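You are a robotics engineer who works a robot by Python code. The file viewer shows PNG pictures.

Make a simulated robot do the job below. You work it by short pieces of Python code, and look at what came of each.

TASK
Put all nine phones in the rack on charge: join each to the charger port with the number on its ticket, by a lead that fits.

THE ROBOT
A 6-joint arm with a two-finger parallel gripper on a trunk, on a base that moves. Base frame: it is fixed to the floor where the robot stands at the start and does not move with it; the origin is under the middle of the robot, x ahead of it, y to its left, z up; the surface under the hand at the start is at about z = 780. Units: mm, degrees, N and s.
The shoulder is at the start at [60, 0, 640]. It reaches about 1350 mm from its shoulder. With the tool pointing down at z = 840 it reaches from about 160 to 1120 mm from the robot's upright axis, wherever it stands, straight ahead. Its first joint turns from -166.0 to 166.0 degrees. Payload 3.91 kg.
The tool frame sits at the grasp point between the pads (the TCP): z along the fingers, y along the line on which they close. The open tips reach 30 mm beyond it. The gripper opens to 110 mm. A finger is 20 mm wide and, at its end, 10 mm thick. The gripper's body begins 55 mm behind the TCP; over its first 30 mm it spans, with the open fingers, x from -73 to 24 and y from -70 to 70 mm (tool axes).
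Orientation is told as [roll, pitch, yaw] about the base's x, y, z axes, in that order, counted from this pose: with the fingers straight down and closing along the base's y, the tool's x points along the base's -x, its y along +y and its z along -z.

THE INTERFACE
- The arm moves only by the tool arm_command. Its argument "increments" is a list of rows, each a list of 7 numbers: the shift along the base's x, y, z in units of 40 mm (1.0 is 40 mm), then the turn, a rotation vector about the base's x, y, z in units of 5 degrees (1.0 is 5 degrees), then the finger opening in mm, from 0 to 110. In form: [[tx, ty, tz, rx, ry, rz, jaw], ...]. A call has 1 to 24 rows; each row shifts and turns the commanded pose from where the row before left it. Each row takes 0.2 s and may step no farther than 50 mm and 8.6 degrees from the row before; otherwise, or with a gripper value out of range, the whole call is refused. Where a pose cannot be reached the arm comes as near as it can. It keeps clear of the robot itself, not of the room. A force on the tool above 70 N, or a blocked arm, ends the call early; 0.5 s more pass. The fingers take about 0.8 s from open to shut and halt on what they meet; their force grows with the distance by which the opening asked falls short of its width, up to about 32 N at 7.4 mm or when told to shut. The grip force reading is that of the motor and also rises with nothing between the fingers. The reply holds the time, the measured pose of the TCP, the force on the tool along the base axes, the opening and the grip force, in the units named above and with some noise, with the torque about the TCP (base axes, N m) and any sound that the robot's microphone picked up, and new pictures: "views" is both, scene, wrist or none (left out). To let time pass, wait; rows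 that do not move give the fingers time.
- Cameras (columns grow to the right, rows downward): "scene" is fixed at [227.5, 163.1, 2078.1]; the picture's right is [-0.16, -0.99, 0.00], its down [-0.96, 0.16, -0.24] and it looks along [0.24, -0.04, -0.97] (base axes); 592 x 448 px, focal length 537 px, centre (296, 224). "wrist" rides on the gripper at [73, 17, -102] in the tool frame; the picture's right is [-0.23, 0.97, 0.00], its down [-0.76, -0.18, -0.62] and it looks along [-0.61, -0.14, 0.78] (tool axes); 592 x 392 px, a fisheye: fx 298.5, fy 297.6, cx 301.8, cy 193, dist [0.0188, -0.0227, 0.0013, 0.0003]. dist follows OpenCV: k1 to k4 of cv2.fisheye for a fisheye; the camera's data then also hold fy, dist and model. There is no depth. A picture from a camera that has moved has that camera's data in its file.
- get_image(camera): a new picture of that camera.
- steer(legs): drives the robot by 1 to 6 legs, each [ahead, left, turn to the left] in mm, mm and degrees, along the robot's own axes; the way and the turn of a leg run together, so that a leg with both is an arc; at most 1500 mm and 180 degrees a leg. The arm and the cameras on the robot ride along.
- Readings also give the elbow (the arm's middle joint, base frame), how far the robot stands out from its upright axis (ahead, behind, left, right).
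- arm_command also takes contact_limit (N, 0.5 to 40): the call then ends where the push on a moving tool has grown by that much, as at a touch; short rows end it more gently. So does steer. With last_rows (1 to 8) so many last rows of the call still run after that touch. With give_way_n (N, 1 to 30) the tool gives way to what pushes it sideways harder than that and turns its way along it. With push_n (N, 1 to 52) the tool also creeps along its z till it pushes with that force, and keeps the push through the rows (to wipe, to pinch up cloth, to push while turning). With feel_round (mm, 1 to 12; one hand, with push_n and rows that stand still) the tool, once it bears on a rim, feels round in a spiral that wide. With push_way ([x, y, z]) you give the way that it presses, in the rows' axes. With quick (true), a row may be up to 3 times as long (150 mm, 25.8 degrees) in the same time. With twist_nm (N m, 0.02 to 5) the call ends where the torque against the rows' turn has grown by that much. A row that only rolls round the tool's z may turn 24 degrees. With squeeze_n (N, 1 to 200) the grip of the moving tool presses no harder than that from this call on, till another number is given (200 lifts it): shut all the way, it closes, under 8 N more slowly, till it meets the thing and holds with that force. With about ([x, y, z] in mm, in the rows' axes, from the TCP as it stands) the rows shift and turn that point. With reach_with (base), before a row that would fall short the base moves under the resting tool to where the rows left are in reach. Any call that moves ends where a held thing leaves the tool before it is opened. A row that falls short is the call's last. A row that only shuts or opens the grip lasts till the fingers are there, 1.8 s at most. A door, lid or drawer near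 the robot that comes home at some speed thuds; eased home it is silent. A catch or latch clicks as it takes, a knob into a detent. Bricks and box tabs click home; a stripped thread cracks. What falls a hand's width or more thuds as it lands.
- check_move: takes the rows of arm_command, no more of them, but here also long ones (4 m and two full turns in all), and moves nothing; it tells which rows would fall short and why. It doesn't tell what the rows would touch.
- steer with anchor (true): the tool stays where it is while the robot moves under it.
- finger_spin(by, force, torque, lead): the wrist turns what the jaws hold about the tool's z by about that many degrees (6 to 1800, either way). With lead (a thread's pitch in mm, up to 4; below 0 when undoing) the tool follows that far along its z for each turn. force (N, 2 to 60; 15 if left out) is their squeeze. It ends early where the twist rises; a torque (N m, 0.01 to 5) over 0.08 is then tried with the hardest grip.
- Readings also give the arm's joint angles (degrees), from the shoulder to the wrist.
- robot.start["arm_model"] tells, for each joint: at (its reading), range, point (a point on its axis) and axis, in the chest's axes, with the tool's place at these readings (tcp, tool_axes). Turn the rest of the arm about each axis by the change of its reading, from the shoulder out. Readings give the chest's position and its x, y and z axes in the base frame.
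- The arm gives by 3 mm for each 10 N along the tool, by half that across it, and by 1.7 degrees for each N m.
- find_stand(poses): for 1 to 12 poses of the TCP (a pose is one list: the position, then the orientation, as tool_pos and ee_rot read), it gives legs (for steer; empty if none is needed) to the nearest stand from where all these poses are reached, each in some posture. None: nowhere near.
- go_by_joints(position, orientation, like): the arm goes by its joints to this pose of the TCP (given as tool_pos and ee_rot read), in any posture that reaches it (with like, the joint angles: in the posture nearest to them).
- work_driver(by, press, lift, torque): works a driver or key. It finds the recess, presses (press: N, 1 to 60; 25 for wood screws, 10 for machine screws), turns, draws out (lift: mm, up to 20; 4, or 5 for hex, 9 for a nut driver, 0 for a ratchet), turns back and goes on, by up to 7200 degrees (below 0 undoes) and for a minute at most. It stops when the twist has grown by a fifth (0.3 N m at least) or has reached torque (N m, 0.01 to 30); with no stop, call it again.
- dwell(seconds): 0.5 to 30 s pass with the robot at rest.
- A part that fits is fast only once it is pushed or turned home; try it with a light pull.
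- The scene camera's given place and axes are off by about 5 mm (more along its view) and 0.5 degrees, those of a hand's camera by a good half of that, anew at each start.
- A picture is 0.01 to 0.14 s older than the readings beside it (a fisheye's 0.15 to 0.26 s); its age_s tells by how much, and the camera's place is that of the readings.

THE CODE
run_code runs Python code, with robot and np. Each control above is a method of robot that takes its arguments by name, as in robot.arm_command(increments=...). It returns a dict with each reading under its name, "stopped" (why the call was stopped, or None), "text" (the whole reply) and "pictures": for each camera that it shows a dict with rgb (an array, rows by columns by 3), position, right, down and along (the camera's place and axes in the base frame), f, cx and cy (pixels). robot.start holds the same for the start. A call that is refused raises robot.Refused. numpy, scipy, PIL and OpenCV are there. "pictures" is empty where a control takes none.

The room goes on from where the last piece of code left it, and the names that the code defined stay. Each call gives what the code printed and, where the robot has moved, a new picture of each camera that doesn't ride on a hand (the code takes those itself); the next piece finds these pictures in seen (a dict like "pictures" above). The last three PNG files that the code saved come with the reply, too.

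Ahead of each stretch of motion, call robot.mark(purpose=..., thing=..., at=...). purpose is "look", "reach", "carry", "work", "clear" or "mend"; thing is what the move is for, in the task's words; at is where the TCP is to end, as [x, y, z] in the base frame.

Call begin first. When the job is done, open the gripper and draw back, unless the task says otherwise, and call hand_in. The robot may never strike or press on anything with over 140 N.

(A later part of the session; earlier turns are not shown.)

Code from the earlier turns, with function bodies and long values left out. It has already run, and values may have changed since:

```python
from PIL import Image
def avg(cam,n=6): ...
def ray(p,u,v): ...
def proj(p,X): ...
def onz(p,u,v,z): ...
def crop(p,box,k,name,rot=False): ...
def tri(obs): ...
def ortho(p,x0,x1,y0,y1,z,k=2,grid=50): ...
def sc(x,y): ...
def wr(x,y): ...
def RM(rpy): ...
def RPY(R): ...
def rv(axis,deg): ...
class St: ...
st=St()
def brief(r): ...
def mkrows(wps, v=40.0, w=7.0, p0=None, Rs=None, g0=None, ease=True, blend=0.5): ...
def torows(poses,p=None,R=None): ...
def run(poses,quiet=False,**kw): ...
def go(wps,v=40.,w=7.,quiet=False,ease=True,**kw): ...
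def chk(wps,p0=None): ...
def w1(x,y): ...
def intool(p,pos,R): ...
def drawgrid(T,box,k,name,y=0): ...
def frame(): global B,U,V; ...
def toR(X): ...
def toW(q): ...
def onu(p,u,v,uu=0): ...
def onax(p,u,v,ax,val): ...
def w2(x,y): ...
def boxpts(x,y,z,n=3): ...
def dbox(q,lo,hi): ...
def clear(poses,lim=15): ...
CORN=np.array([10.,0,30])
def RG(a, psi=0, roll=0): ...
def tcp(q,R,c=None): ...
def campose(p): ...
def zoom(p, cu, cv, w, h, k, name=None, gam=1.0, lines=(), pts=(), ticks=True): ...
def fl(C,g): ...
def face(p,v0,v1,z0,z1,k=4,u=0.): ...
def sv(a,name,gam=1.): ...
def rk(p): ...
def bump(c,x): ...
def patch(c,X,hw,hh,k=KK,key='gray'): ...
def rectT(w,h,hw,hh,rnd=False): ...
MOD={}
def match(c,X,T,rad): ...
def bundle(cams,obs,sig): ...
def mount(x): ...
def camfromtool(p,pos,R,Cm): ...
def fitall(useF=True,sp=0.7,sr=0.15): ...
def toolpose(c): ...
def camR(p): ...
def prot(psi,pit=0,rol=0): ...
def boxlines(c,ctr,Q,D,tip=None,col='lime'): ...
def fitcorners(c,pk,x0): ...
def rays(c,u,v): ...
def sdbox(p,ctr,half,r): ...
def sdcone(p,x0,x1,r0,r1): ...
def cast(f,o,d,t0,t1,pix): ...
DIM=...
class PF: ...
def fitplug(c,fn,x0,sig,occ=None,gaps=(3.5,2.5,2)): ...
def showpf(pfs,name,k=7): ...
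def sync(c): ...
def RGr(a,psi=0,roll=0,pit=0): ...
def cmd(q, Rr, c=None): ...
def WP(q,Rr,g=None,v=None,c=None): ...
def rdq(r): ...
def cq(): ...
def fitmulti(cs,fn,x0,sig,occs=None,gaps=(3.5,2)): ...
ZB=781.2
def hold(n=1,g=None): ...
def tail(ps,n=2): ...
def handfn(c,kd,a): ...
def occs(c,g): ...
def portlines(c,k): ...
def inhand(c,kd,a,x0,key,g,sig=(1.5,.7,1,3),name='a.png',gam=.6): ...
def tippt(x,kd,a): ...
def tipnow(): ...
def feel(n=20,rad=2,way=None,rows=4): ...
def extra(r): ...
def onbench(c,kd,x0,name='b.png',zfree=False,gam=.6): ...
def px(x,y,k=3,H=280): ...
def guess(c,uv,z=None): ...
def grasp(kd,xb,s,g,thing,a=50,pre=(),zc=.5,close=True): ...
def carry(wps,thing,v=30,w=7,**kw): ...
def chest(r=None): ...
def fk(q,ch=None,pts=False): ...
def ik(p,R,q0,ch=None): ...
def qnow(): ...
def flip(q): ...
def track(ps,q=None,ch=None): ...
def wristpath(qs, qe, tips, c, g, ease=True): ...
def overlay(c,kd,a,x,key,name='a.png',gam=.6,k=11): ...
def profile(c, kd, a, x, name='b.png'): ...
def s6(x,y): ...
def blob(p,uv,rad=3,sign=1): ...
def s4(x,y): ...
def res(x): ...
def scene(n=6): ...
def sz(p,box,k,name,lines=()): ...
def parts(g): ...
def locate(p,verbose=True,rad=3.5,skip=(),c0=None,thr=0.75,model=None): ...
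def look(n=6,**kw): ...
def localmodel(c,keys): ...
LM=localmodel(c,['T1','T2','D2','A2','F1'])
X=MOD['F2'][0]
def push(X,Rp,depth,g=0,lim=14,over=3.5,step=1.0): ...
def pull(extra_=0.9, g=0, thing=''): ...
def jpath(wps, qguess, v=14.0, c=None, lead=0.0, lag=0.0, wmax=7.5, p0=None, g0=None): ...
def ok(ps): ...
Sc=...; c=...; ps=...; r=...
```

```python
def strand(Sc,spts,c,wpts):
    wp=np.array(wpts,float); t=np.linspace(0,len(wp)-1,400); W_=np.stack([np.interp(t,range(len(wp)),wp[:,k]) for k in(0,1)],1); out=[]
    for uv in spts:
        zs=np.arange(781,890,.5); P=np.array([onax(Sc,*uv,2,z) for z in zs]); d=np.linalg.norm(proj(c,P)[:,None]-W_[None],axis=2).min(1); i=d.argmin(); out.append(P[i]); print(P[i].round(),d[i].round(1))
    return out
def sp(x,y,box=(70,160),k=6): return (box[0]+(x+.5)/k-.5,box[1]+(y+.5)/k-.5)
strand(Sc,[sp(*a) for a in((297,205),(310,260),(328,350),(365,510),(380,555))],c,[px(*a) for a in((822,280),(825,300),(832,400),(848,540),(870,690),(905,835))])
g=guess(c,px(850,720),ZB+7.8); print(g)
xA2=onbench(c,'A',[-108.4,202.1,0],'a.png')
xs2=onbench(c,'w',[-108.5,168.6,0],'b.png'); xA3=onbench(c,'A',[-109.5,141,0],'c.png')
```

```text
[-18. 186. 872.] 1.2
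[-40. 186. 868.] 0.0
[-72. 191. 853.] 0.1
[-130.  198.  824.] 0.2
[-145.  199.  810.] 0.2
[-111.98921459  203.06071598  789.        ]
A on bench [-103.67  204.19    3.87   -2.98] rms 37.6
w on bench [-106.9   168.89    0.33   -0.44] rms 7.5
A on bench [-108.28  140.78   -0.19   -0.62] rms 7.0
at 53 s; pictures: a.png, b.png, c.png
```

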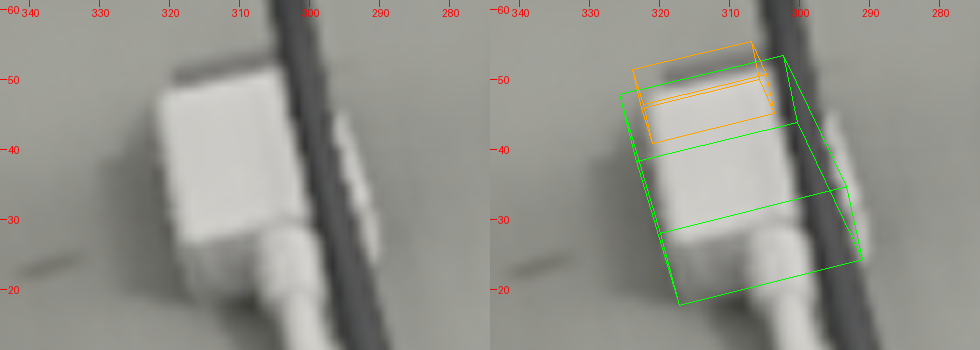

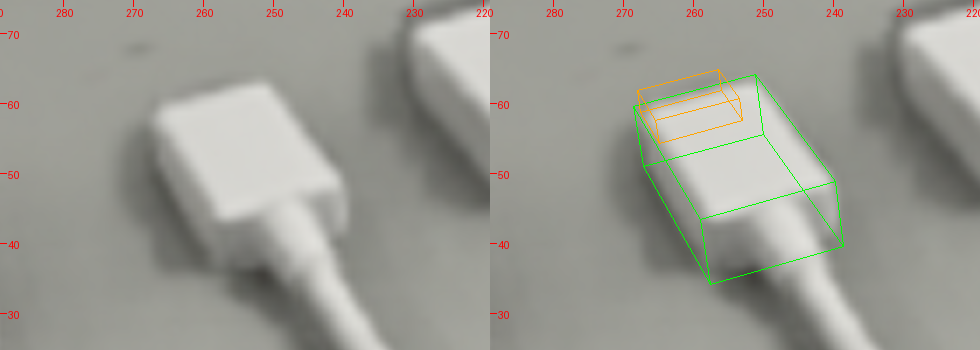

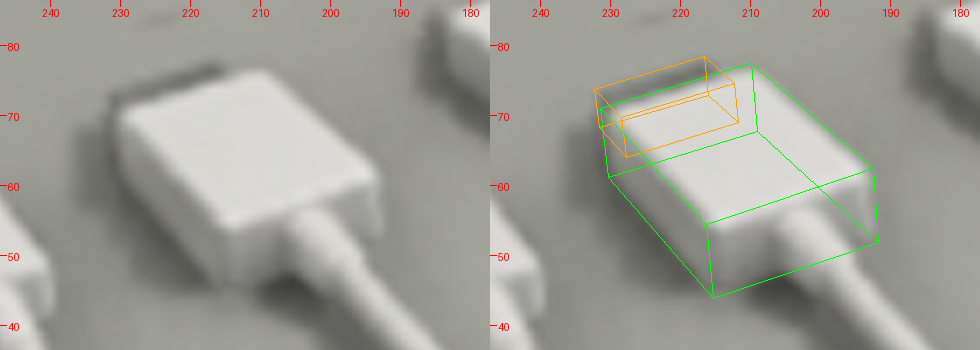

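```python
def grasp(kd,xb,s,g,thing,a=50,pre=(),zc=.4,close=True,chkfit=False):
    d=prot(xb[2])[:,0]; Rg=RGr(a,xb[2]); q=np.array([xb[0],xb[1],ZB+zc])+d*(DIM[kd]['L']/2-s)
    ps=mkrows(list(pre)+[WP(q+[0,0,9]-d*1,Rg,g,16),WP(q+[0,0,2.8],Rg,g,6)]); cl=clear(ps,8); cl.pop('fing/bench',0); print(cl)
    robot.mark(purpose='reach',thing=thing,at=cmd(q,Rg)[0].tolist())
    r=run(tail(ps,2),quiet=True); c=look(); st.gc=c; st.gq=q; st.gR=Rg; st.gg=g
    if abs(r['wrist_force'][2])>3 or r['stopped']: brief(r); raise RuntimeError('touch on the way down')
    if not close: return c
    return shut()
def shut(q=None,Rg=None):
    q=st.gq if q is None else q; Rg=st.gR if Rg is None else Rg
    p,R=cmd(q,Rg); r=run([(p,R,st.gg),(p,R,0),(p,R,0)]); return r
MOD.pop('A1');MOD.pop('F2')
X=MOD['A2'][0]
c=grasp('A',[-108.3,202.2,0.1],17.5,27,'USB plug of the first white lead',pre=[WP([-128,201.5,838],RGr(50),27,14)],close=False)
xA2=onbench(c,'A',[-108.3,202.2,0.1],'a.png'); crop(c,(100,0,492,280),2,'b.png',True)
```

```text
{}
loc [ 1.32 -1.27  0.29  0.08 -0.17  0.02] A2:0.1 A4:0.1 A5:0.2 A6:0.1 A7:0.2 F7:0.0 A9:0.1 D2:0.2 D4:0.1 D5:0.1 D6:0.0 D7:0.1 D8:0.0 D9:0.1
corner at [-112.32  201.48  784.52] off [-1.27  0.51 -2.27] [-0.06 -0.01  0.03]
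A on bench [-110.17  202.77    0.8    -0.02] rms 11.5
at 55 s; pictures: scene, a.png, b.png
```

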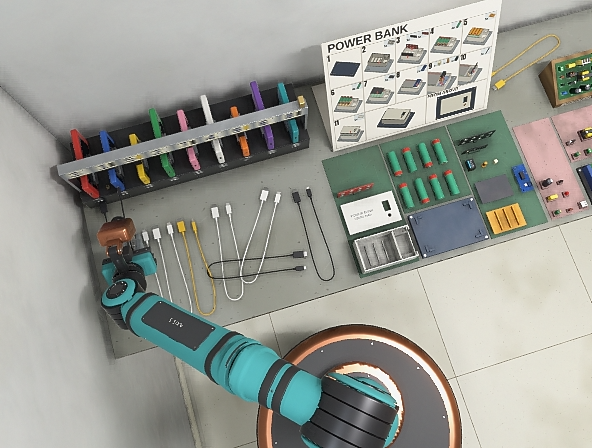

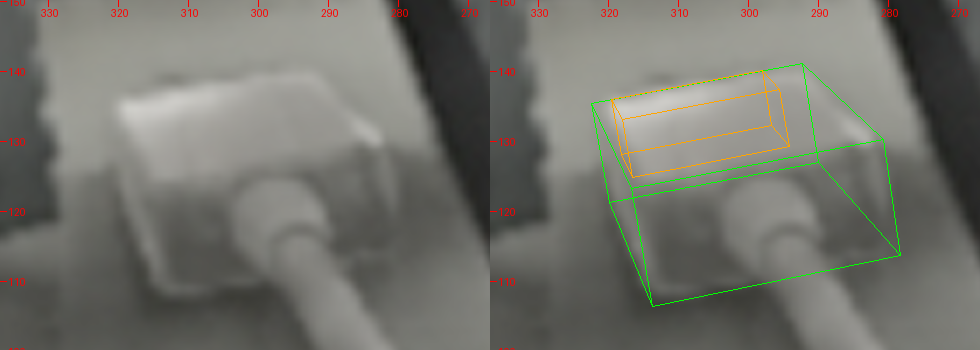

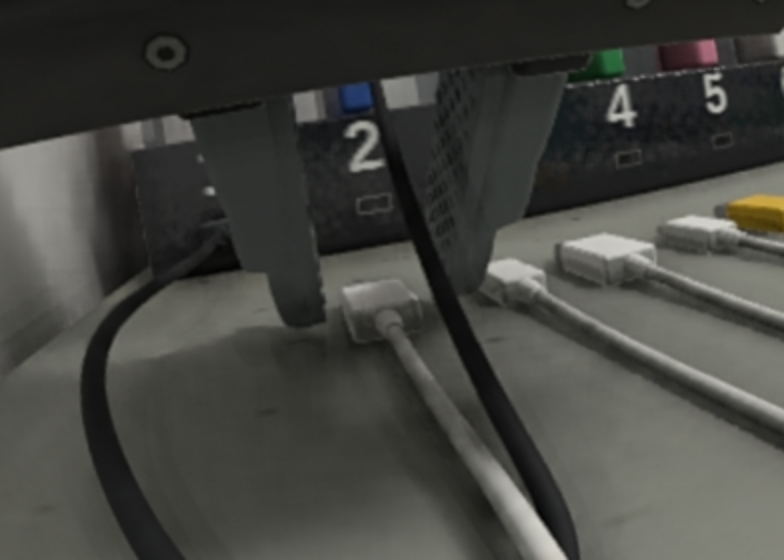

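```python
r=shut(st.gq+[-.5,.3,0])
xh=[4.4,0,3.5,0]; TIP=tippt(xh,'A',50); Rp=RGr(50)
wps=[WP([-106,200,795],Rp,0,10),WP(X+[-45,3,1],Rp,0,20,TIP),WP(X+[-14,0,0],Rp,0,14,TIP)]
r=carry(wps,'USB plug of the first white lead, to charger port 2')
c=look(); overlay(c,'A',50,xh,'A2'); profile(c,'A',50,xh); crop(c,(0,0,592,280),2,'c.png',True)
```

```text
t 55.8 pos [543.9, 503.9, 808.5] rot [-0.3, -49.6, 8.0] F [-0.6, -0.4, 1.2] T [0.01, -0.04, -0.04] gap 14.9 31.2 q [-55.8, 6.2, 0.0, 119.5, -68.4, 37.7, 99.0]  
{'fing/bench': np.float64(2.1)}
t 57.7 pos [620.2, 494.9, 821.6] rot [0.1, -50.1, 7.7] F [0.5, 0.3, 0.2] T [0.0, 0.0, -0.03] gap 14.9 32.1 q [-49.6, 9.0, 0.0, 114.4, -66.9, 33.7, 92.7]  
  > mean force: [-0.29, 0.09, -0.05]
loc [-0.28  0.75  0.88  0.09 -0.28 -0.  ] A3:0.2 A4:0.2 A5:0.1 A6:0.0 A7:0.1 D1:0.2 D3:0.1 D4:0.1 D5:0.1 D6:0.1 D7:0.1
corner at [-38.1  185.75 796.33] off [-2.17  0.39 -1.82] [-0.22  0.42 -0.19]
in hand [4.4 0.  3.5 0. ] tip-port [-13.13   0.2   -0.27] axis [1.    0.004 0.007] wide [-0.004  1.     0.003]
at 58 s; pictures: scene, a.png, b.png, c.png
```

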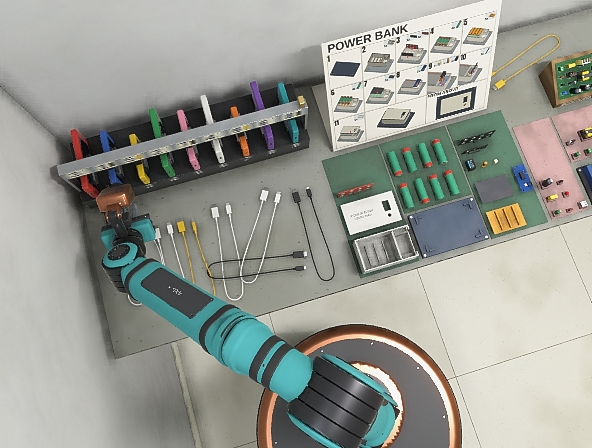

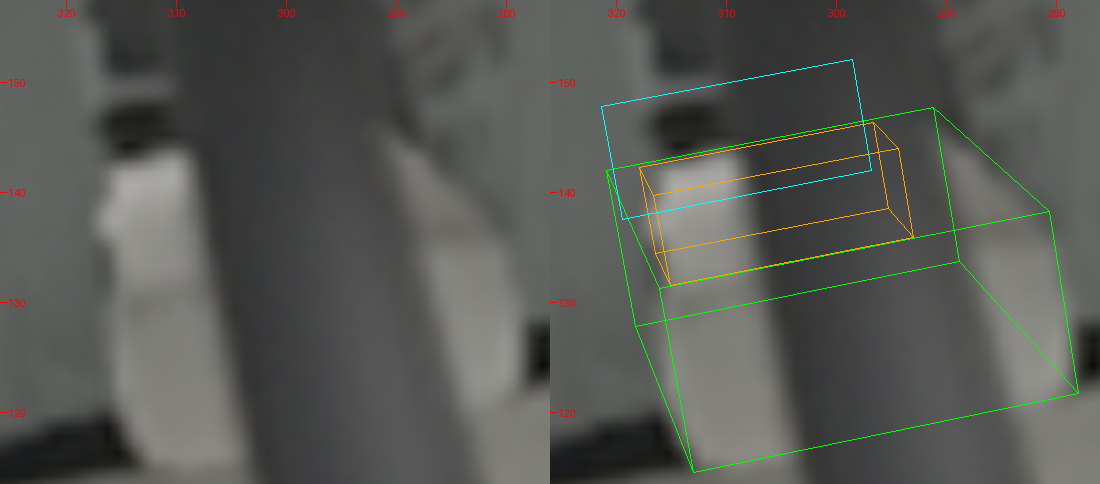

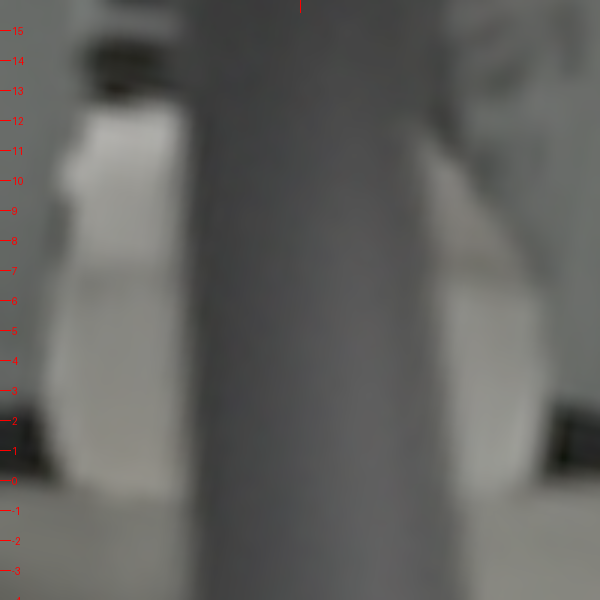

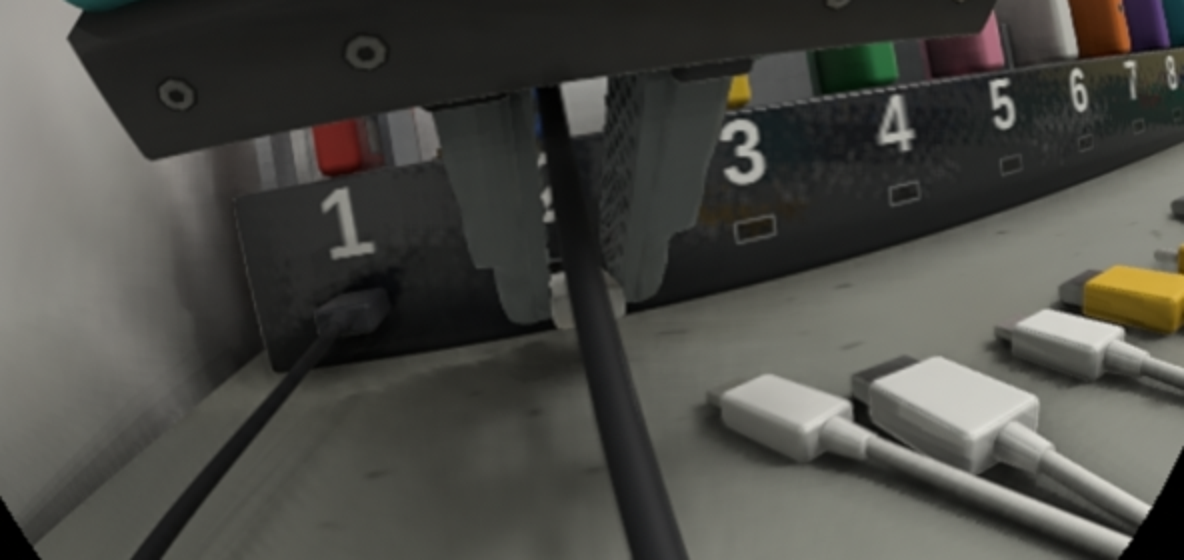

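```python
def push(X,Rp,depth,thing,g=0,lim=18,over=5,step=1.1):
    u0=(tipnow()-X)[0]; us=list(np.linspace(u0,-3,max(2,int(np.ceil((-3-u0)/3.5))+1))[1:]) if u0<-3.5 else [u0+.5]
    while us[-1]<depth+over: us.append(us[-1]+step)
    ps=[(*cmd(X+[u_,0,0],Rp,TIP),g) for u_ in us]; print(len(ps),clear([(*cmd(X+[depth,0,0],Rp,TIP),10)],12))
    robot.mark(purpose='work',thing=thing,at=cmd(X+[depth,0,0],Rp,TIP)[0].tolist())
    r=run(ps,contact_limit=lim); extra(r); return r
xh=[4.0,0,3.45,0]; TIP=tippt(xh,'A',50)
r=push(X,Rp,6.8,'USB plug of the first white lead, into charger port 2')
c=look(); overlay(c,'A',50,xh,'A2')
```

```text
18 {'fing/rack': np.float64(7.0)}
t 62.1 pos [644.5, 499.3, 822.9] rot [-0.3, -49.2, 7.8] F [-9.7, -1.5, 1.9] T [-0.01, 0.12, 0.0] gap 14.9 32.1 q [-48.2, 10.6, 0.0, 111.9, -64.1, 33.3, 88.9]  
  > heard: snap
loc [-0.84 -2.19  0.86  0.08 -0.17 -0.08] A3:0.2 A4:0.1 A5:0.0 D1:0.1 D3:0.1 D4:0.2 D5:0.1 D6:0.1
corner at [-15.94 185.18 797.07] off [ 1.57  0.84 -2.06] [-0.16 -0.02 -0.12]
in hand [4.   0.   3.45 0.  ] tip-port [ 8.68 -0.47  0.06] axis [ 1.    -0.001 -0.008] wide [ 0.001  1.    -0.001]
at 62 s; pictures: scene, a.png
```

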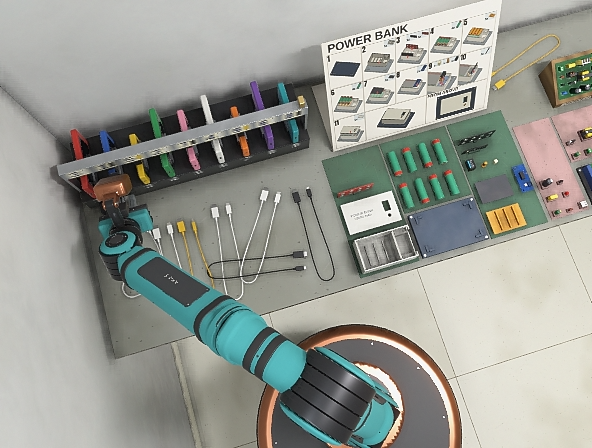

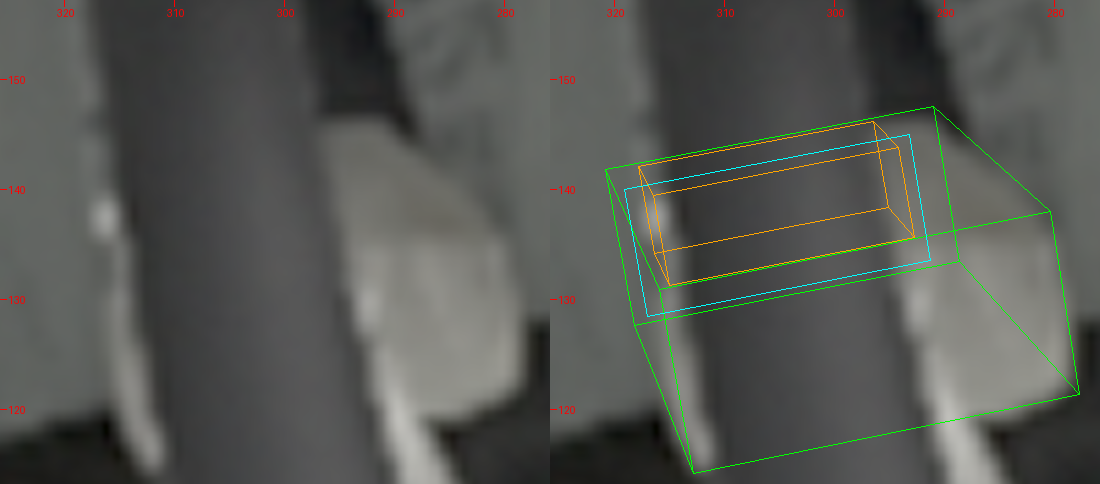

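```python
def pull(thing,g=0,want=3.0):
    F=max(-np.array(st.r['wrist_force'])@U,0); d=(F+want)/2.9; u0=(st.tp+st.tR@CORN)[0]
    robot.mark(purpose='work',thing=thing+': light pull to check',at=(st.p-U*d).tolist())
    r=run([(st.p-U*d*min(i/3,1),st.R,g) for i in range(1,7)],quiet=True)
    Fp=np.array(r['mean force'] if 'mean force' in r else r['wrist_force'])@B; ms=[l for l in r['text'].split('\n') if l.startswith('heard')]
    c=look(verbose=False,model=st.LM); du=(st.tp+st.tR@CORN)[0]-u0
    print('pull',Fp.round(1),'moved',du.round(2),'of',round(d,1),ms); return Fp[0]>1.2 and du>-1.3
st.LM=None
held=pull('USB plug in charger port 2')
if held:
    MOD.pop('A2'); q0=st.tp+st.tR@CORN; st.dp=B@np.array([-1.2,.3,-2.]); st.dR=np.eye(3)
    pr=st.p+U*.9
    wps=[WP(q0+[-25,0,16],RGr(50),26,16),WP([-118,190,842],RGr(50),26,24),WP([-132,165,842],RGr(50),25),WP([-130,141,826],RGr(50),24,18)]
    ps=[(pr,st.R,26)]*2+mkrows(wps,p0=pr,g0=26,v=24); print(clear(ps)); ok(ps)
    robot.mark(purpose='clear',thing='USB plug in charger port 2',at=wps[1][0].tolist())
    r=run(tail(ps)); extra(r)
    c=look(); crop(c,(0,0,592,280),3,'a.png',True); Sc=scene(); sz(Sc,(70,160,250,350),5,'b.png')
```

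```text
corner at [-15.19 185.18 796.9 ] off [-3.6   0.85 -1.89] [-0.22  0.53 -0.16]
pull [ 4.1  2.1 -0.2] moved 0.75 of 4.4 []
{'fing/bench': np.float64(13.7), 'fing/rack': np.float64(4.8), 'copper/rack': np.float64(14.1)}
t 67.0 pos [535.8, 438.6, 851.2] rot [0.4, -49.7, 7.6] F [-0.5, 0.1, 0.9] T [-0.01, 0.01, 0.02] gap 23.7 0.0 q [-52.6, -1.2, 0.0, 122.9, -63.9, 36.7, 91.4]  
  > mean force: [0.51, -0.41, -0.49]
loc [ 0.87  0.29  0.61  0.17 -0.25  0.06] F1:0.1 A3:0.1 F3:0.1 A4:0.1 A5:0.1 F5:0.1 A6:0.1 F6:0.1 A7:0.1 F7:0.1 A8:0.1 F8:0.2 A9:0.1 F9:0.7 D1:0.3 D3:0.0 D5:0.1 D6:0.1 D7:0.1 D8:0.1 D9:0.1
corner at [-130.06  140.63  825.26] off [-1.14  0.67 -1.26] [-0.36  0.12 -0.13]
at 67 s; pictures: scene, a.png, b.png
```

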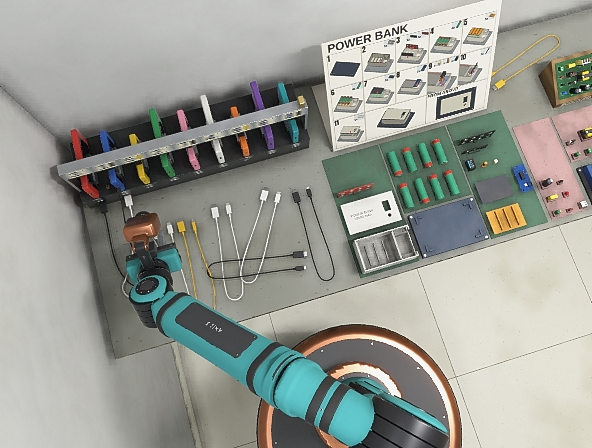

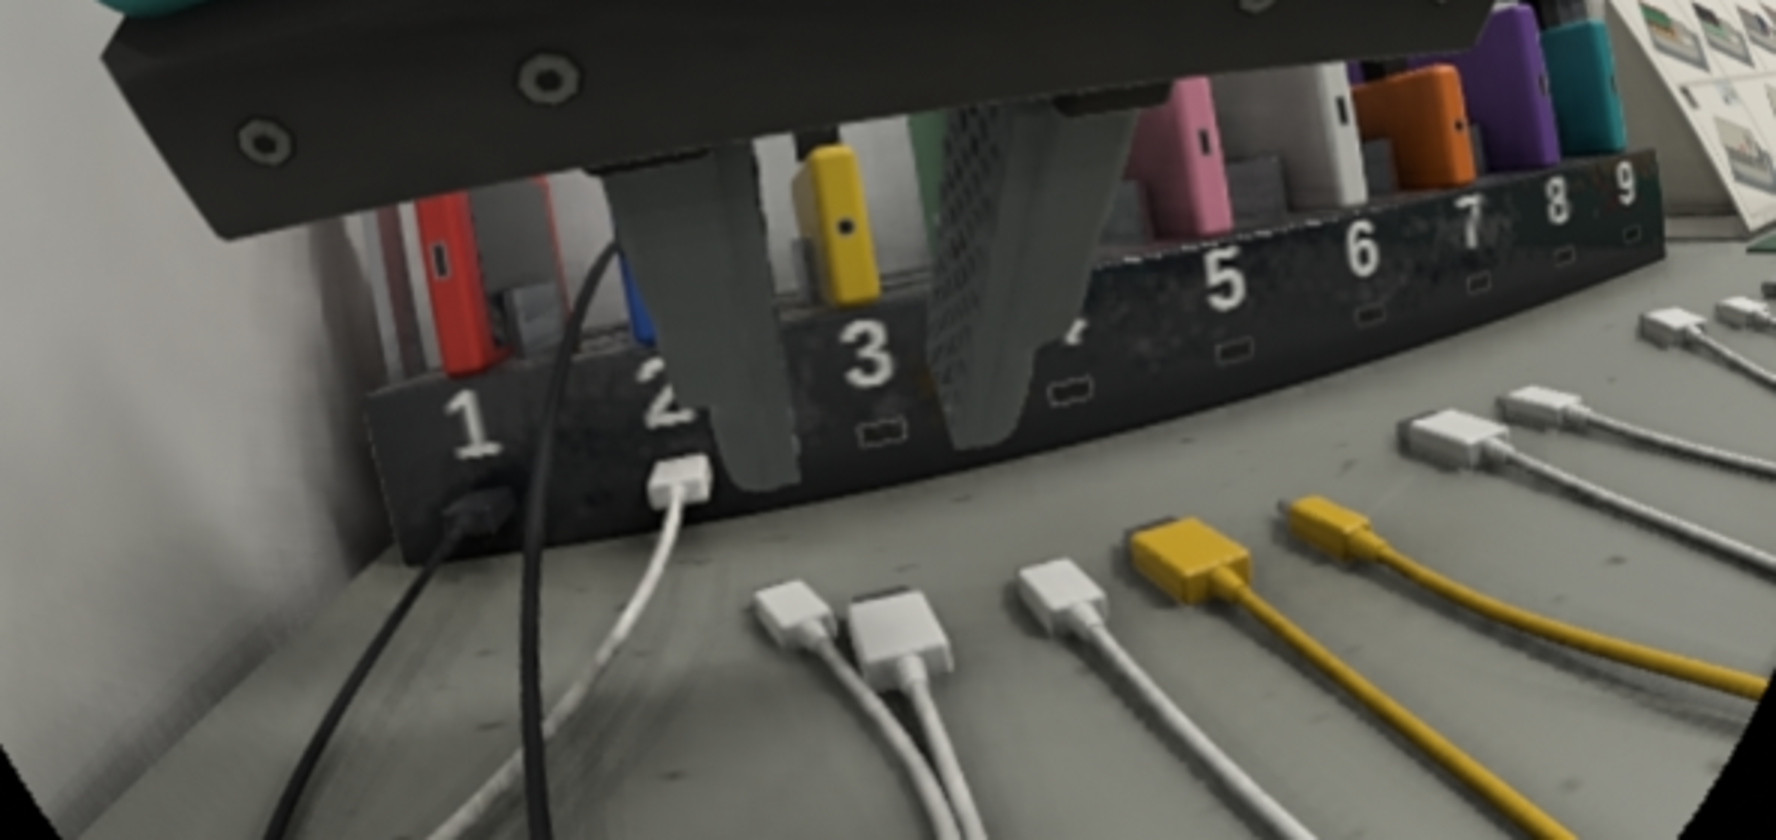

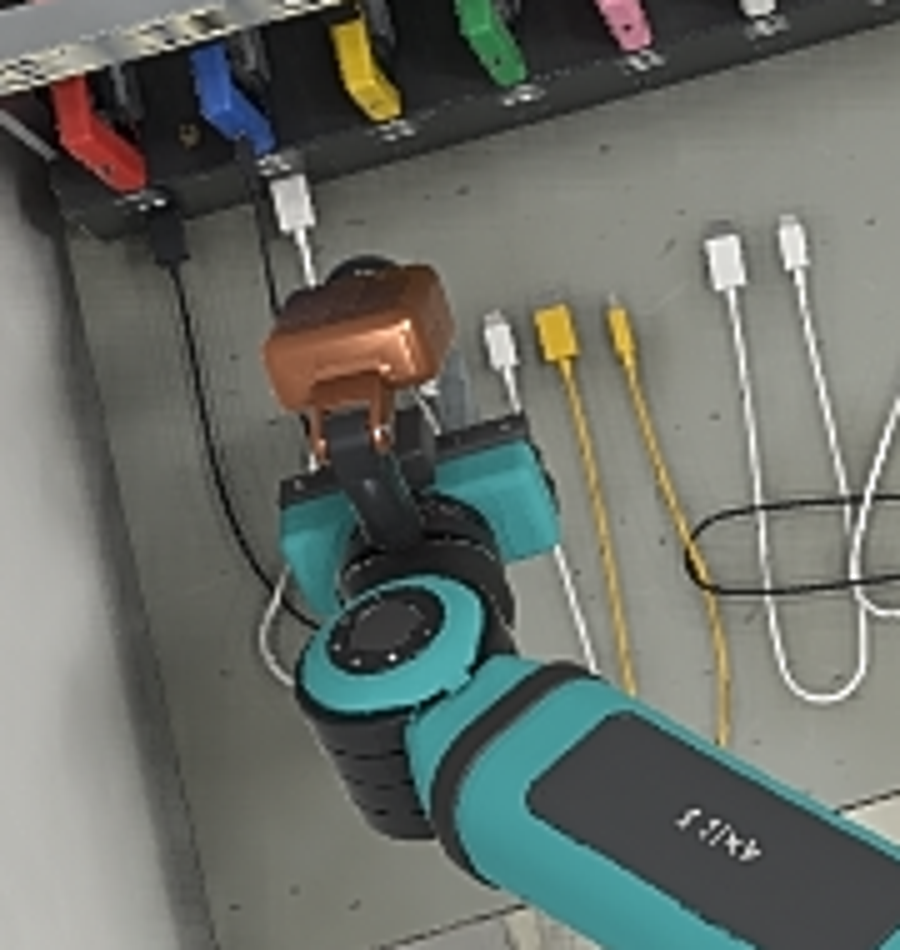

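```python
def benchmany(c,items,name='a.png',box=None,k=6):
    L=[]; out=[]
    for kd,uv,psi in items:
        D=DIM[kd]; g=guess(c,uv,ZB+D['H']); fn=lambda x:(np.array([x[0],x[1],ZB+D['H']/2+x[3]]),prot(x[2]),D)
        x,pf=fitplug(c,fn,[g[0],g[1],psi,0],[4,4,8,.03]); print(kd,x.round(2),'rms',pf.rms.round(1)); out.append(x)
        ctr,Q,_=fn(x); L+=boxlines(c,ctr,Q,[D['L'],D['W'],D['H']],[D['tl'],D['tw'],D['th']])
    P=np.vstack([np.array(l[0]) for l in L]); lo,hi=P.min(0)-12,P.max(0)+12; m=(lo+hi)/2; w,h=(hi-lo).astype(int)
    zoom(c,m[0],m[1],int(w),int(h),int(min(8,1000//w)),name,.75,L); return out
xs2,xA3,xs3=benchmany(c,[('w',px(793,598),8),('A',px(897,620),0),('w',px(1060,580),0)])
print([guess(c,px(*xy),ZB+3).round(1) for xy in((830,655),(880,715),(925,785),(945,835))],[guess(c,px(*xy),ZB+3).round(1) for xy in((925,720),(975,835))])
```

```text
w [-84.44 159.72  13.71  -0.8 ] rms 5.8
A [-109.42  141.17   -0.2    -0.04] rms 10.2
w [-107.54  107.02   -0.78   -0.28] rms 7.5
[array([-108.8,  154. ,  784.2]), array([-135.1,  148.4,  784.2]), array([-157.8,  145.4,  784.2]), array([-170.4,  145.3,  784.2])] [array([-139.9,  141.8,  784.2]), array([-172.1,  141.6,  784.2])]
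at 67 s; pictures: a.png
```

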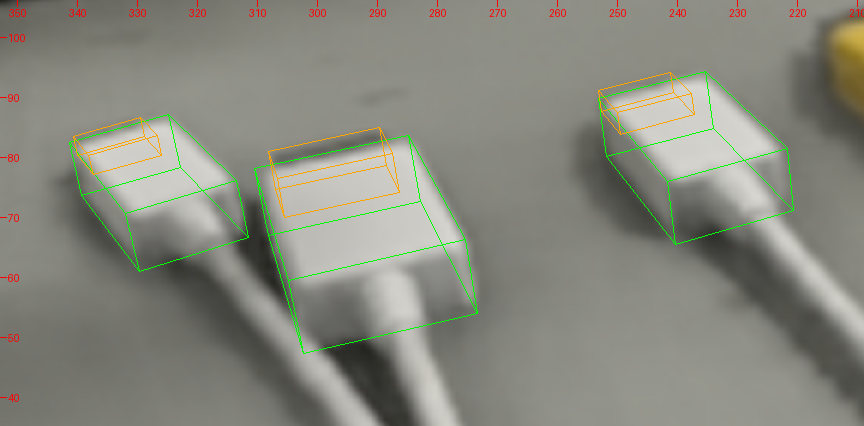

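```python
Rg=RGr(50,0)
wps=[WP([-92,134,806],Rg,21,20),WP([-80.5,131.3,792],Rg,21,10),WP([-80.5,131.3,ZB+3],Rg,21,5)]
robot.mark(purpose='reach',thing='USB plug of the second white lead',at=cmd([-113.8,141.2,ZB+.5],Rg)[0].tolist())
r=run(tail(mkrows(wps))); c=look()
q0=st.tp+st.tR@CORN
wps=[WP([-80.5,132,ZB+1.2],Rg,21,2),WP([-82,143,ZB+1.2],Rg,21,4),WP([-92,142.5,ZB+1.2],Rg,21,4),WP([-113.8,141.2,ZB+1.2],Rg,21,4)]
r=run(tail(mkrows(wps)),contact_limit=6); c=look(); crop(c,(130,30,470,230),3,'a.png',True)
```

```text
t 68.9 pos [585.5, 436.9, 810.1] rot [-0.4, -49.5, 8.1] F [0.1, -0.1, 0.4] T [0.02, 0.02, 0.0] gap 21.1 0.1 q [-48.4, 3.7, 0.0, 122.1, -69.4, 32.2, 95.0]  
loc [ 1.29 -1.16  0.51  0.09 -0.15  0.04] A3:0.2 A5:0.1 A6:0.1 A7:0.1 A8:0.1 D1:0.2 D2:0.1 D3:0.1 D5:0.1 D6:0.0 D7:0.1 D8:0.1 D9:0.1
corner at [-80.81 131.53 785.04] off [-0.84  0.44 -2.1 ] [-0.18 -0.11 -0.23]
t 72.3 pos [551.8, 441.4, 807.6] rot [0.0, -50.1, 7.7] F [-0.1, 0.2, 0.6] T [0.02, -0.05, -0.01] gap 21.1 0.0 q [-51.5, 2.2, 0.0, 124.5, -71.2, 34.2, 99.2]  
loc [ 1.07 -0.62  0.25  0.08 -0.15  0.01] A3:0.1 A5:0.1 A6:0.1 A8:0.0 A9:0.1 D3:0.1 D5:0.1 D6:0.0 D7:0.1 D8:0.1 D9:0.0
corner at [-114.41  140.88  781.74] off [-0.22  0.76 -1.44] [-0.29  0.23 -0.39]
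at 72 s; pictures: scene, a.png
```

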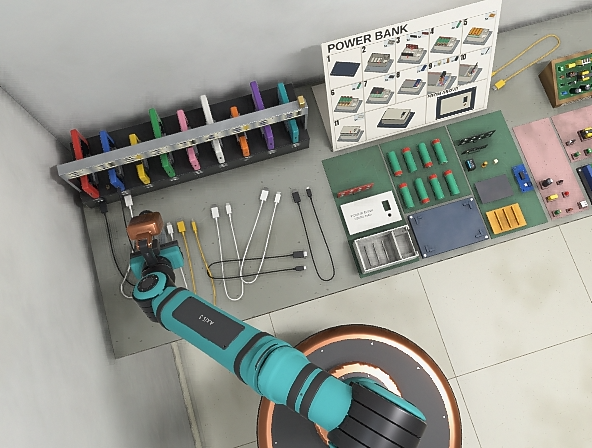

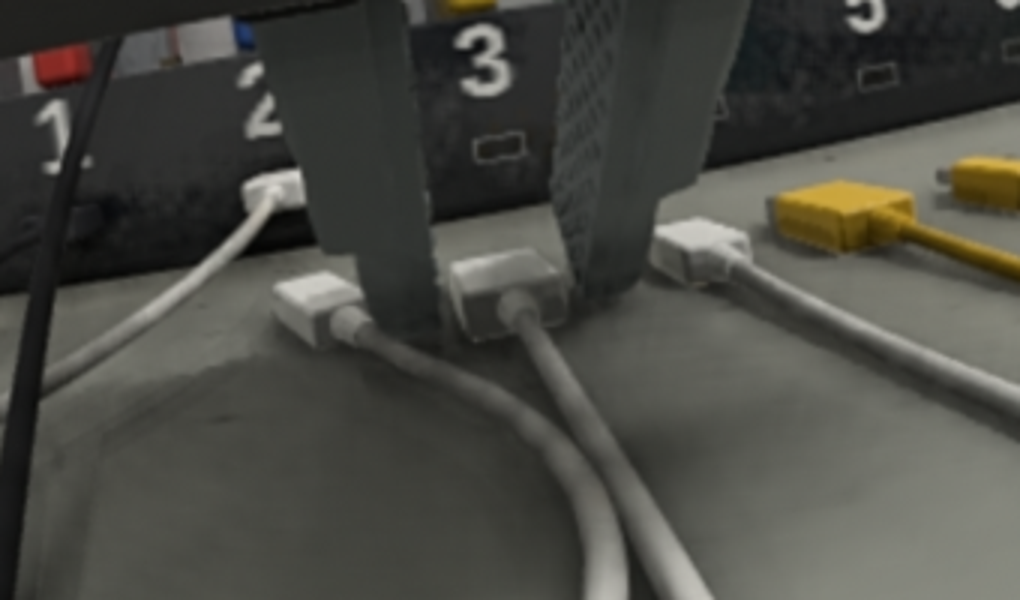

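```python
st.gg=21; r=shut(np.array([-114.0,141.1,ZB+.4]),Rg)
xh=[4.0,0,3.5,0]; TIP=tippt(xh,'A',50); Rp=RGr(50); X=MOD['A3'][0]
wps=[WP([-106,142,796],Rp,0,10),WP(X+[-48,12,2],Rp,0,20,TIP),WP(X+[-24,1,0],Rp,0,14,TIP),WP(X+[-14,0,0],Rp,0,10,TIP)]
r=carry(wps,'USB plug of the second white lead, to charger port 3')
def both(c,kd,a,xh,key):
    overlay(c,kd,a,xh,key,'a.png',k=9); profile(c,kd,a,xh,'b.png'); i1=Image.open('a.png'); i2=Image.open('b.png'); i2=i2.resize((int(i2.width*.66),396))
    im=Image.new('RGB',(i1.width+i2.width,396)); im.paste(i1,(0,0)); im.paste(i2,(i1.width,0)); im.save('a.png'); import os; os.remove('b.png')
c=look(); both(c,'A',50,xh,'A3'); crop(c,(0,0,592,280),2,'c.png',True)
```

```text
t 73.3 pos [551.7, 441.9, 808.0] rot [0.0, -49.7, 7.3] F [0.5, 0.9, 0.8] T [0.02, -0.08, -0.01] gap 14.7 32.0 q [-51.6, 2.3, 0.0, 124.2, -70.1, 34.6, 98.5]  
{'fing/bench': np.float64(2.5)}
t 76.0 pos [629.0, 435.1, 823.1] rot [-0.2, -49.9, 7.5] F [-0.1, 0.2, 0.4] T [0.0, 0.02, -0.02] gap 14.7 32.0 q [-45.2, 5.6, 0.0, 118.4, -67.6, 30.7, 90.9]  
  > mean force: [0.19, -0.15, -0.15]
loc [ 0.57 -0.48  0.73  0.12 -0.22 -0.04] A4:0.1 A5:0.1 A6:0.1 A7:0.1 F7:0.2 A8:0.1 D1:0.3 D2:0.2 D4:0.1 D5:0.2 D6:0.1 D7:0.1 D8:0.1
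corner at [-37.93 123.78 797.2 ] off [-0.89  0.73 -1.86] [-0.19  0.51 -0.04]
in hand [4.  0.  3.5 0. ] tip-port [-13.35  -0.11   0.54] axis [ 1.    -0.006  0.005] wide [ 0.006  1.    -0.002]
at 76 s; pictures: scene, a.png, c.png
```

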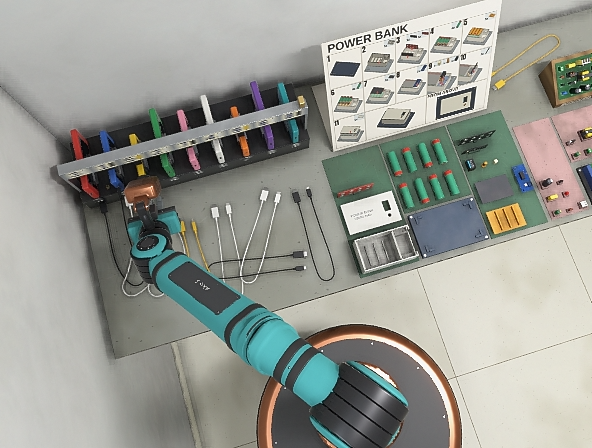

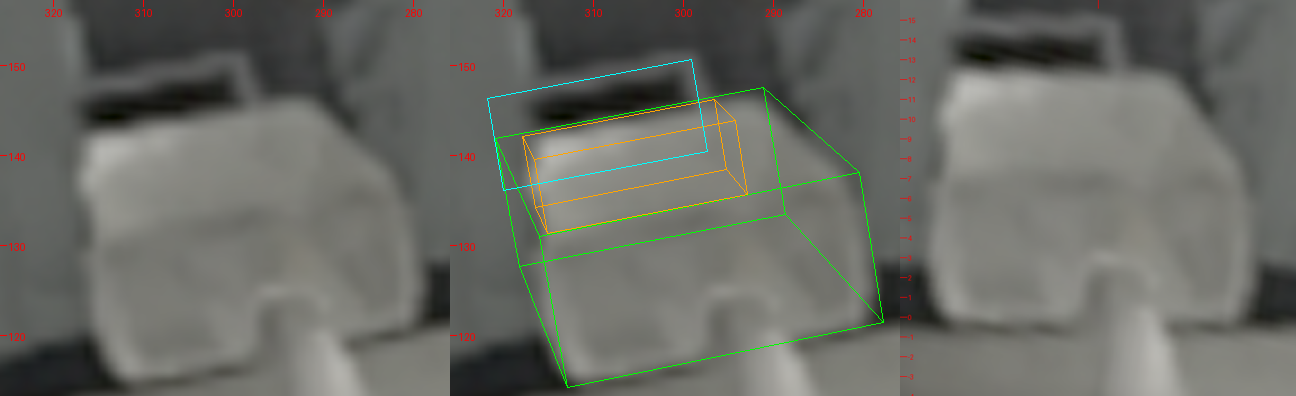

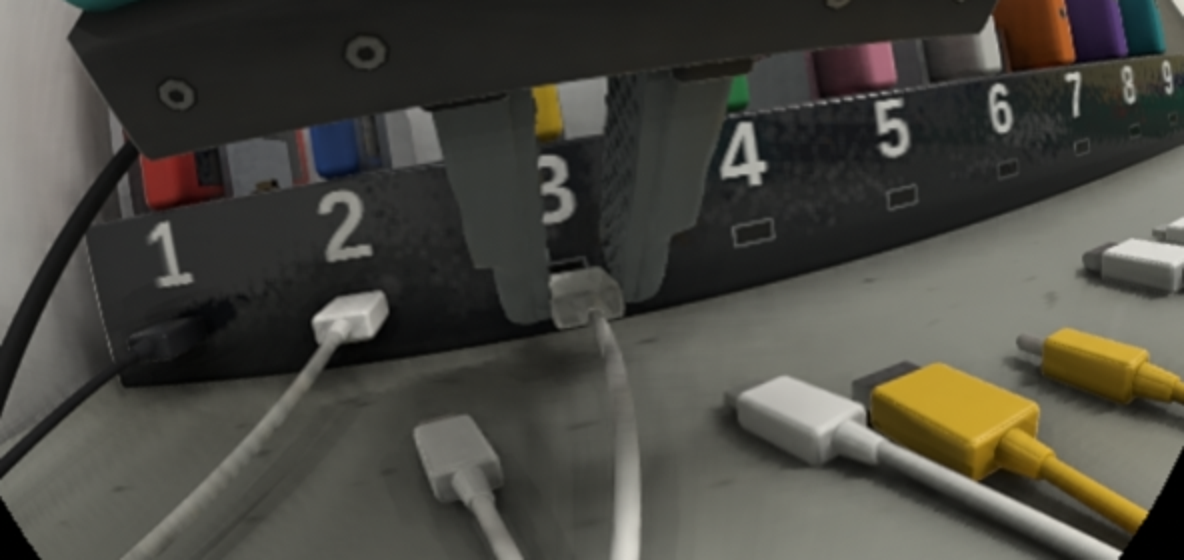

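```python
def release_to(wps,g,thing,v=24,fwd=.9):
    pr=st.p+U*fwd; ps=[(pr,st.R,g)]*2+mkrows(wps,p0=pr,g0=g,v=v); print(clear(ps,10)); ok(ps)
    robot.mark(purpose='clear',thing=thing,at=wps[0][0].tolist())
    r=run(tail(ps)); extra(r); return r
def nominal(): st.dp=B@np.array([-1.,.5,-1.7]); st.dR=np.eye(3)
xh=[4.0,0,3.4,0]; TIP=tippt(xh,'A',50)
r=push(X,Rp,7.3,'USB plug of the second white lead, into charger port 3')
c=look(verbose=False); print(tipnow()-X)
if 'snap' in r['text'] and pull('USB plug in charger port 3'):
    MOD.pop('A3'); q0=st.tp+st.tR@CORN; nominal()
    release_to([WP(q0+[-22,0,18],RGr(50),25,16),WP([-80,108,828],RGr(50),23),WP([-108,98,822],RGr(50,5),21,18)],26,'USB plug in charger port 3')
    c=look(); crop(c,(0,0,592,280),2,'a.png',True); Sc=scene(); sz(Sc,(70,160,250,350),5,'b.png')
```

```text
17 {'fing/rack': np.float64(5.2)}
t 80.0 pos [650.1, 437.8, 824.1] rot [-0.1, -48.7, 8.0] F [-14.3, -1.5, 0.4] T [-0.02, 0.32, 0.0] gap 14.7 32.1 q [-43.6, 7.1, 0.0, 116.2, -64.1, 29.4, 86.2]  
  > heard: snap
corner at [-17.55 123.89 797.78] off [ 4.46  0.59 -2.77] [-0.14 -0.4  -0.24]
[7.09587626 0.22918542 0.51286356]
corner at [-17.44 123.87 797.5 ] off [-1.64  0.61 -2.48] [-0.26  0.37 -0.31]
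pull [ 3.9  2.5 -0. ] moved 0.11 of 6.0 []
{'fing/rack': np.float64(5.2)}
t 84.8 pos [561.7, 398.2, 847.8] rot [-0.1, -50.0, 12.8] F [-0.4, 0.0, -0.4] T [0.0, -0.04, -0.01] gap 21.2 0.0 q [-46.2, -3.1, 0.0, 125.3, -64.6, 28.0, 84.7]  
  > mean force: [-0.51, -0.21, -0.09]
loc [ 0.32 -0.57  0.44  0.03 -0.31 -0.08] F1:0.1 A5:0.1 F5:0.1 A6:0.2 F6:0.2 A7:0.1 F7:0.1 A8:0.1 F8:0.1 A9:0.1 F9:0.3 D1:0.2 D2:0.2 D5:0.1 D6:0.1 D7:0.1 D8:0.1 D9:0.0
corner at [-108.55   97.74  822.25] off [-0.45  0.76 -1.95] [-0.06  0.47 -0.07]
at 85 s; pictures: scene, a.png, b.png
```

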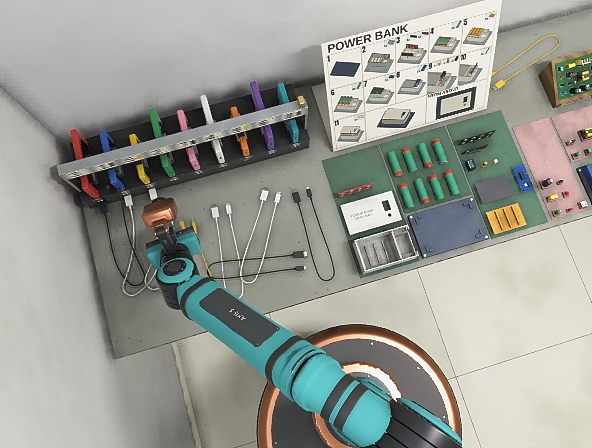

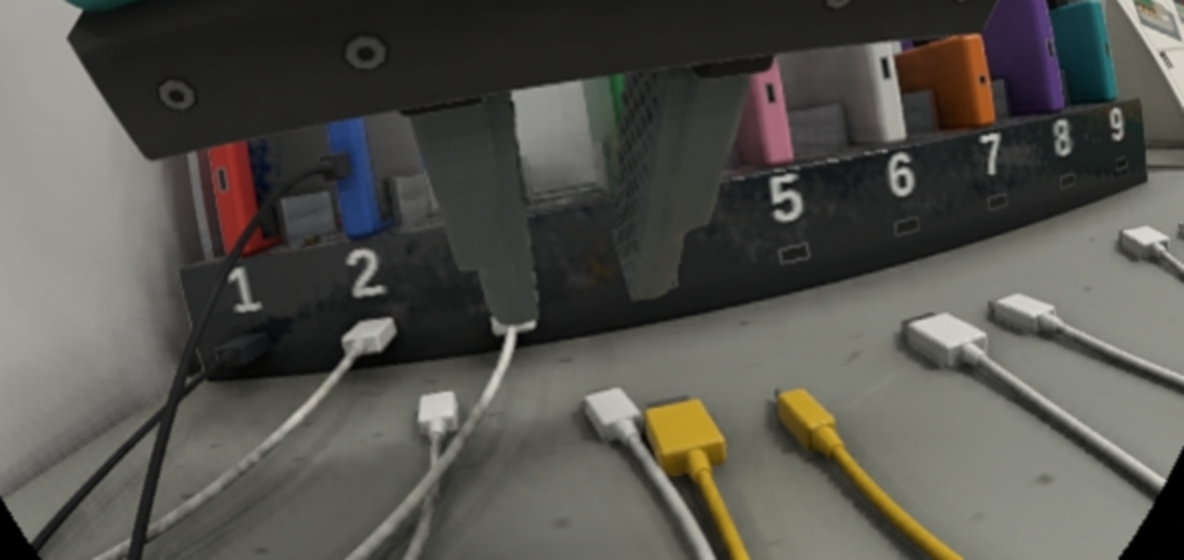

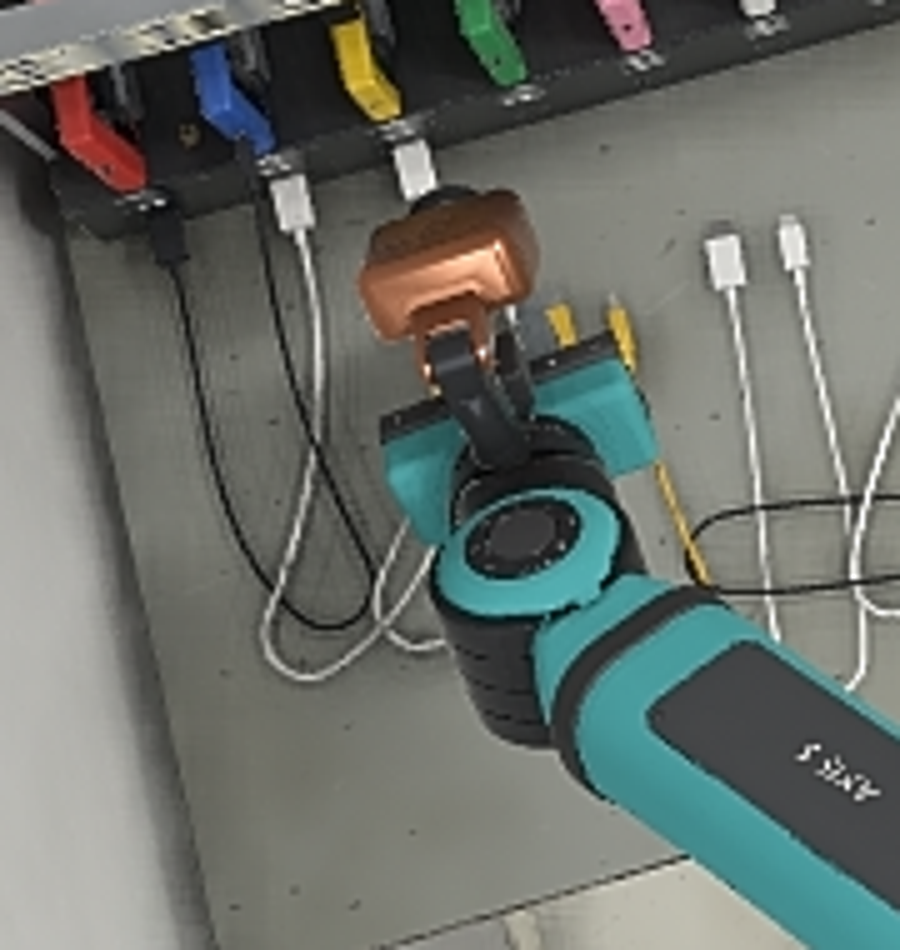

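```python
def p2(x,y): return px(x,y,2)
xs2,xs3,xA4,xs4,xA5,xs5=benchmany(c,[('w',p2(438,403),0),('w',p2(610,402),10),('A',p2(683,422),0),('y',p2(806,405),0),('A',p2(945,327),-5),('w',p2(1024,305),-5)])
print([guess(c,p2(*xy),ZB+3).round(1) for xy in((645,455),(680,510),(708,555))],[guess(c,p2(*xy),ZB+3).round(1) for xy in((712,500),(738,555))])
```

```text
w [-65.49 149.74   8.77  -0.25] rms 7.0
w [-87.06  94.43   9.19  -0.01] rms 8.6
A [-109.65   79.36   -0.06   -0.03] rms 11.7
y [-118.03   48.98   -1.24   -0.  ] rms 8.4
A [-98.41  -9.14  -5.99  -0.01] rms 7.3
w [-102.14  -40.85   -6.15    0.75] rms 8.4
[array([-114. ,   89.8,  784.2]), array([-140.8,   86.7,  784.2]), array([-157.7,   85. ,  784.2])] [array([-139.9,   79.6,  784.2]), array([-160. ,   79.9,  784.2])]
at 85 s; pictures: a.png
```

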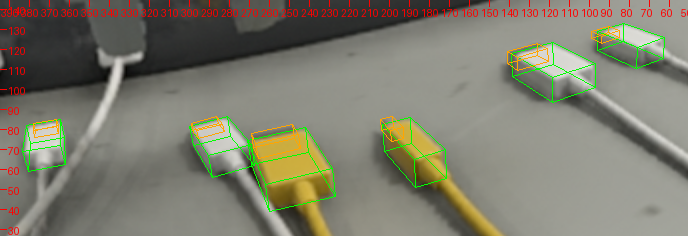

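```python
A=53; Rg=RGr(A,9.2); d=prot(9.2)[:,0]; qg=np.array([-87.06,94.43,ZB+.5])+d*(11.5-16)
wps=[WP(qg+d*7+[0,0,22],Rg,17,16),WP(qg+d*11+[0,0,10],Rg,17,9),WP(qg+d*11+[0,0,3],Rg,17,5)]
ps=mkrows(wps); print(clear(ps))
robot.mark(purpose='reach',thing='small plug of the second white lead',at=cmd(qg,Rg)[0].tolist())
r=run(tail(ps)); c=look()
wps=[WP(qg+d*10+[0,0,.6],Rg,17,2),WP(qg+[0,0,.5],Rg,17,3)]
r=run(tail(mkrows(wps)),contact_limit=6); c=look(); crop(c,(130,30,470,230),3,'a.png',True)
```

```text
{'fing/bench': np.float64(1.5)}
t 86.4 pos [590.7, 397.5, 810.3] rot [0.1, -52.2, 16.9] F [-0.5, -0.5, 0.8] T [-0.02, -0.02, 0.01] gap 16.5 0.0 q [-43.1, 0.2, 0.0, 127.2, -81.4, 20.6, 97.6]  
loc [ 0.21  0.69  1.15 -0.01 -0.28  0.03] A5:0.1 A6:0.1 A7:0.0 A8:0.1 D1:0.2 D2:0.2 D5:0.2 D6:0.0 D7:0.1 D8:0.1
corner at [-80.11  95.12 785.48] off [-0.99  1.1  -2.74] [-0.12  0.04 -0.22]
t 88.4 pos [579.3, 393.6, 807.0] rot [-0.3, -52.5, 17.2] F [0.3, 0.7, -0.4] T [0.04, 0.0, 0.02] gap 16.5 0.2 q [-43.8, -0.6, 0.0, 128.5, -83.5, 21.3, 99.9]  
loc [ 0.59 -1.02  1.48  0.02 -0.27  0.09] A5:0.1 A6:0.2 A7:0.1 A8:0.1 D1:0.2 D2:0.2 D5:0.1 D6:0.1 D7:0.1 D8:0.2 D9:0.1
corner at [-91.69  93.47 782.42] off [-0.8   1.34 -2.96] [ 0.    0.06 -0.38]
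at 88 s; pictures: scene, a.png
```

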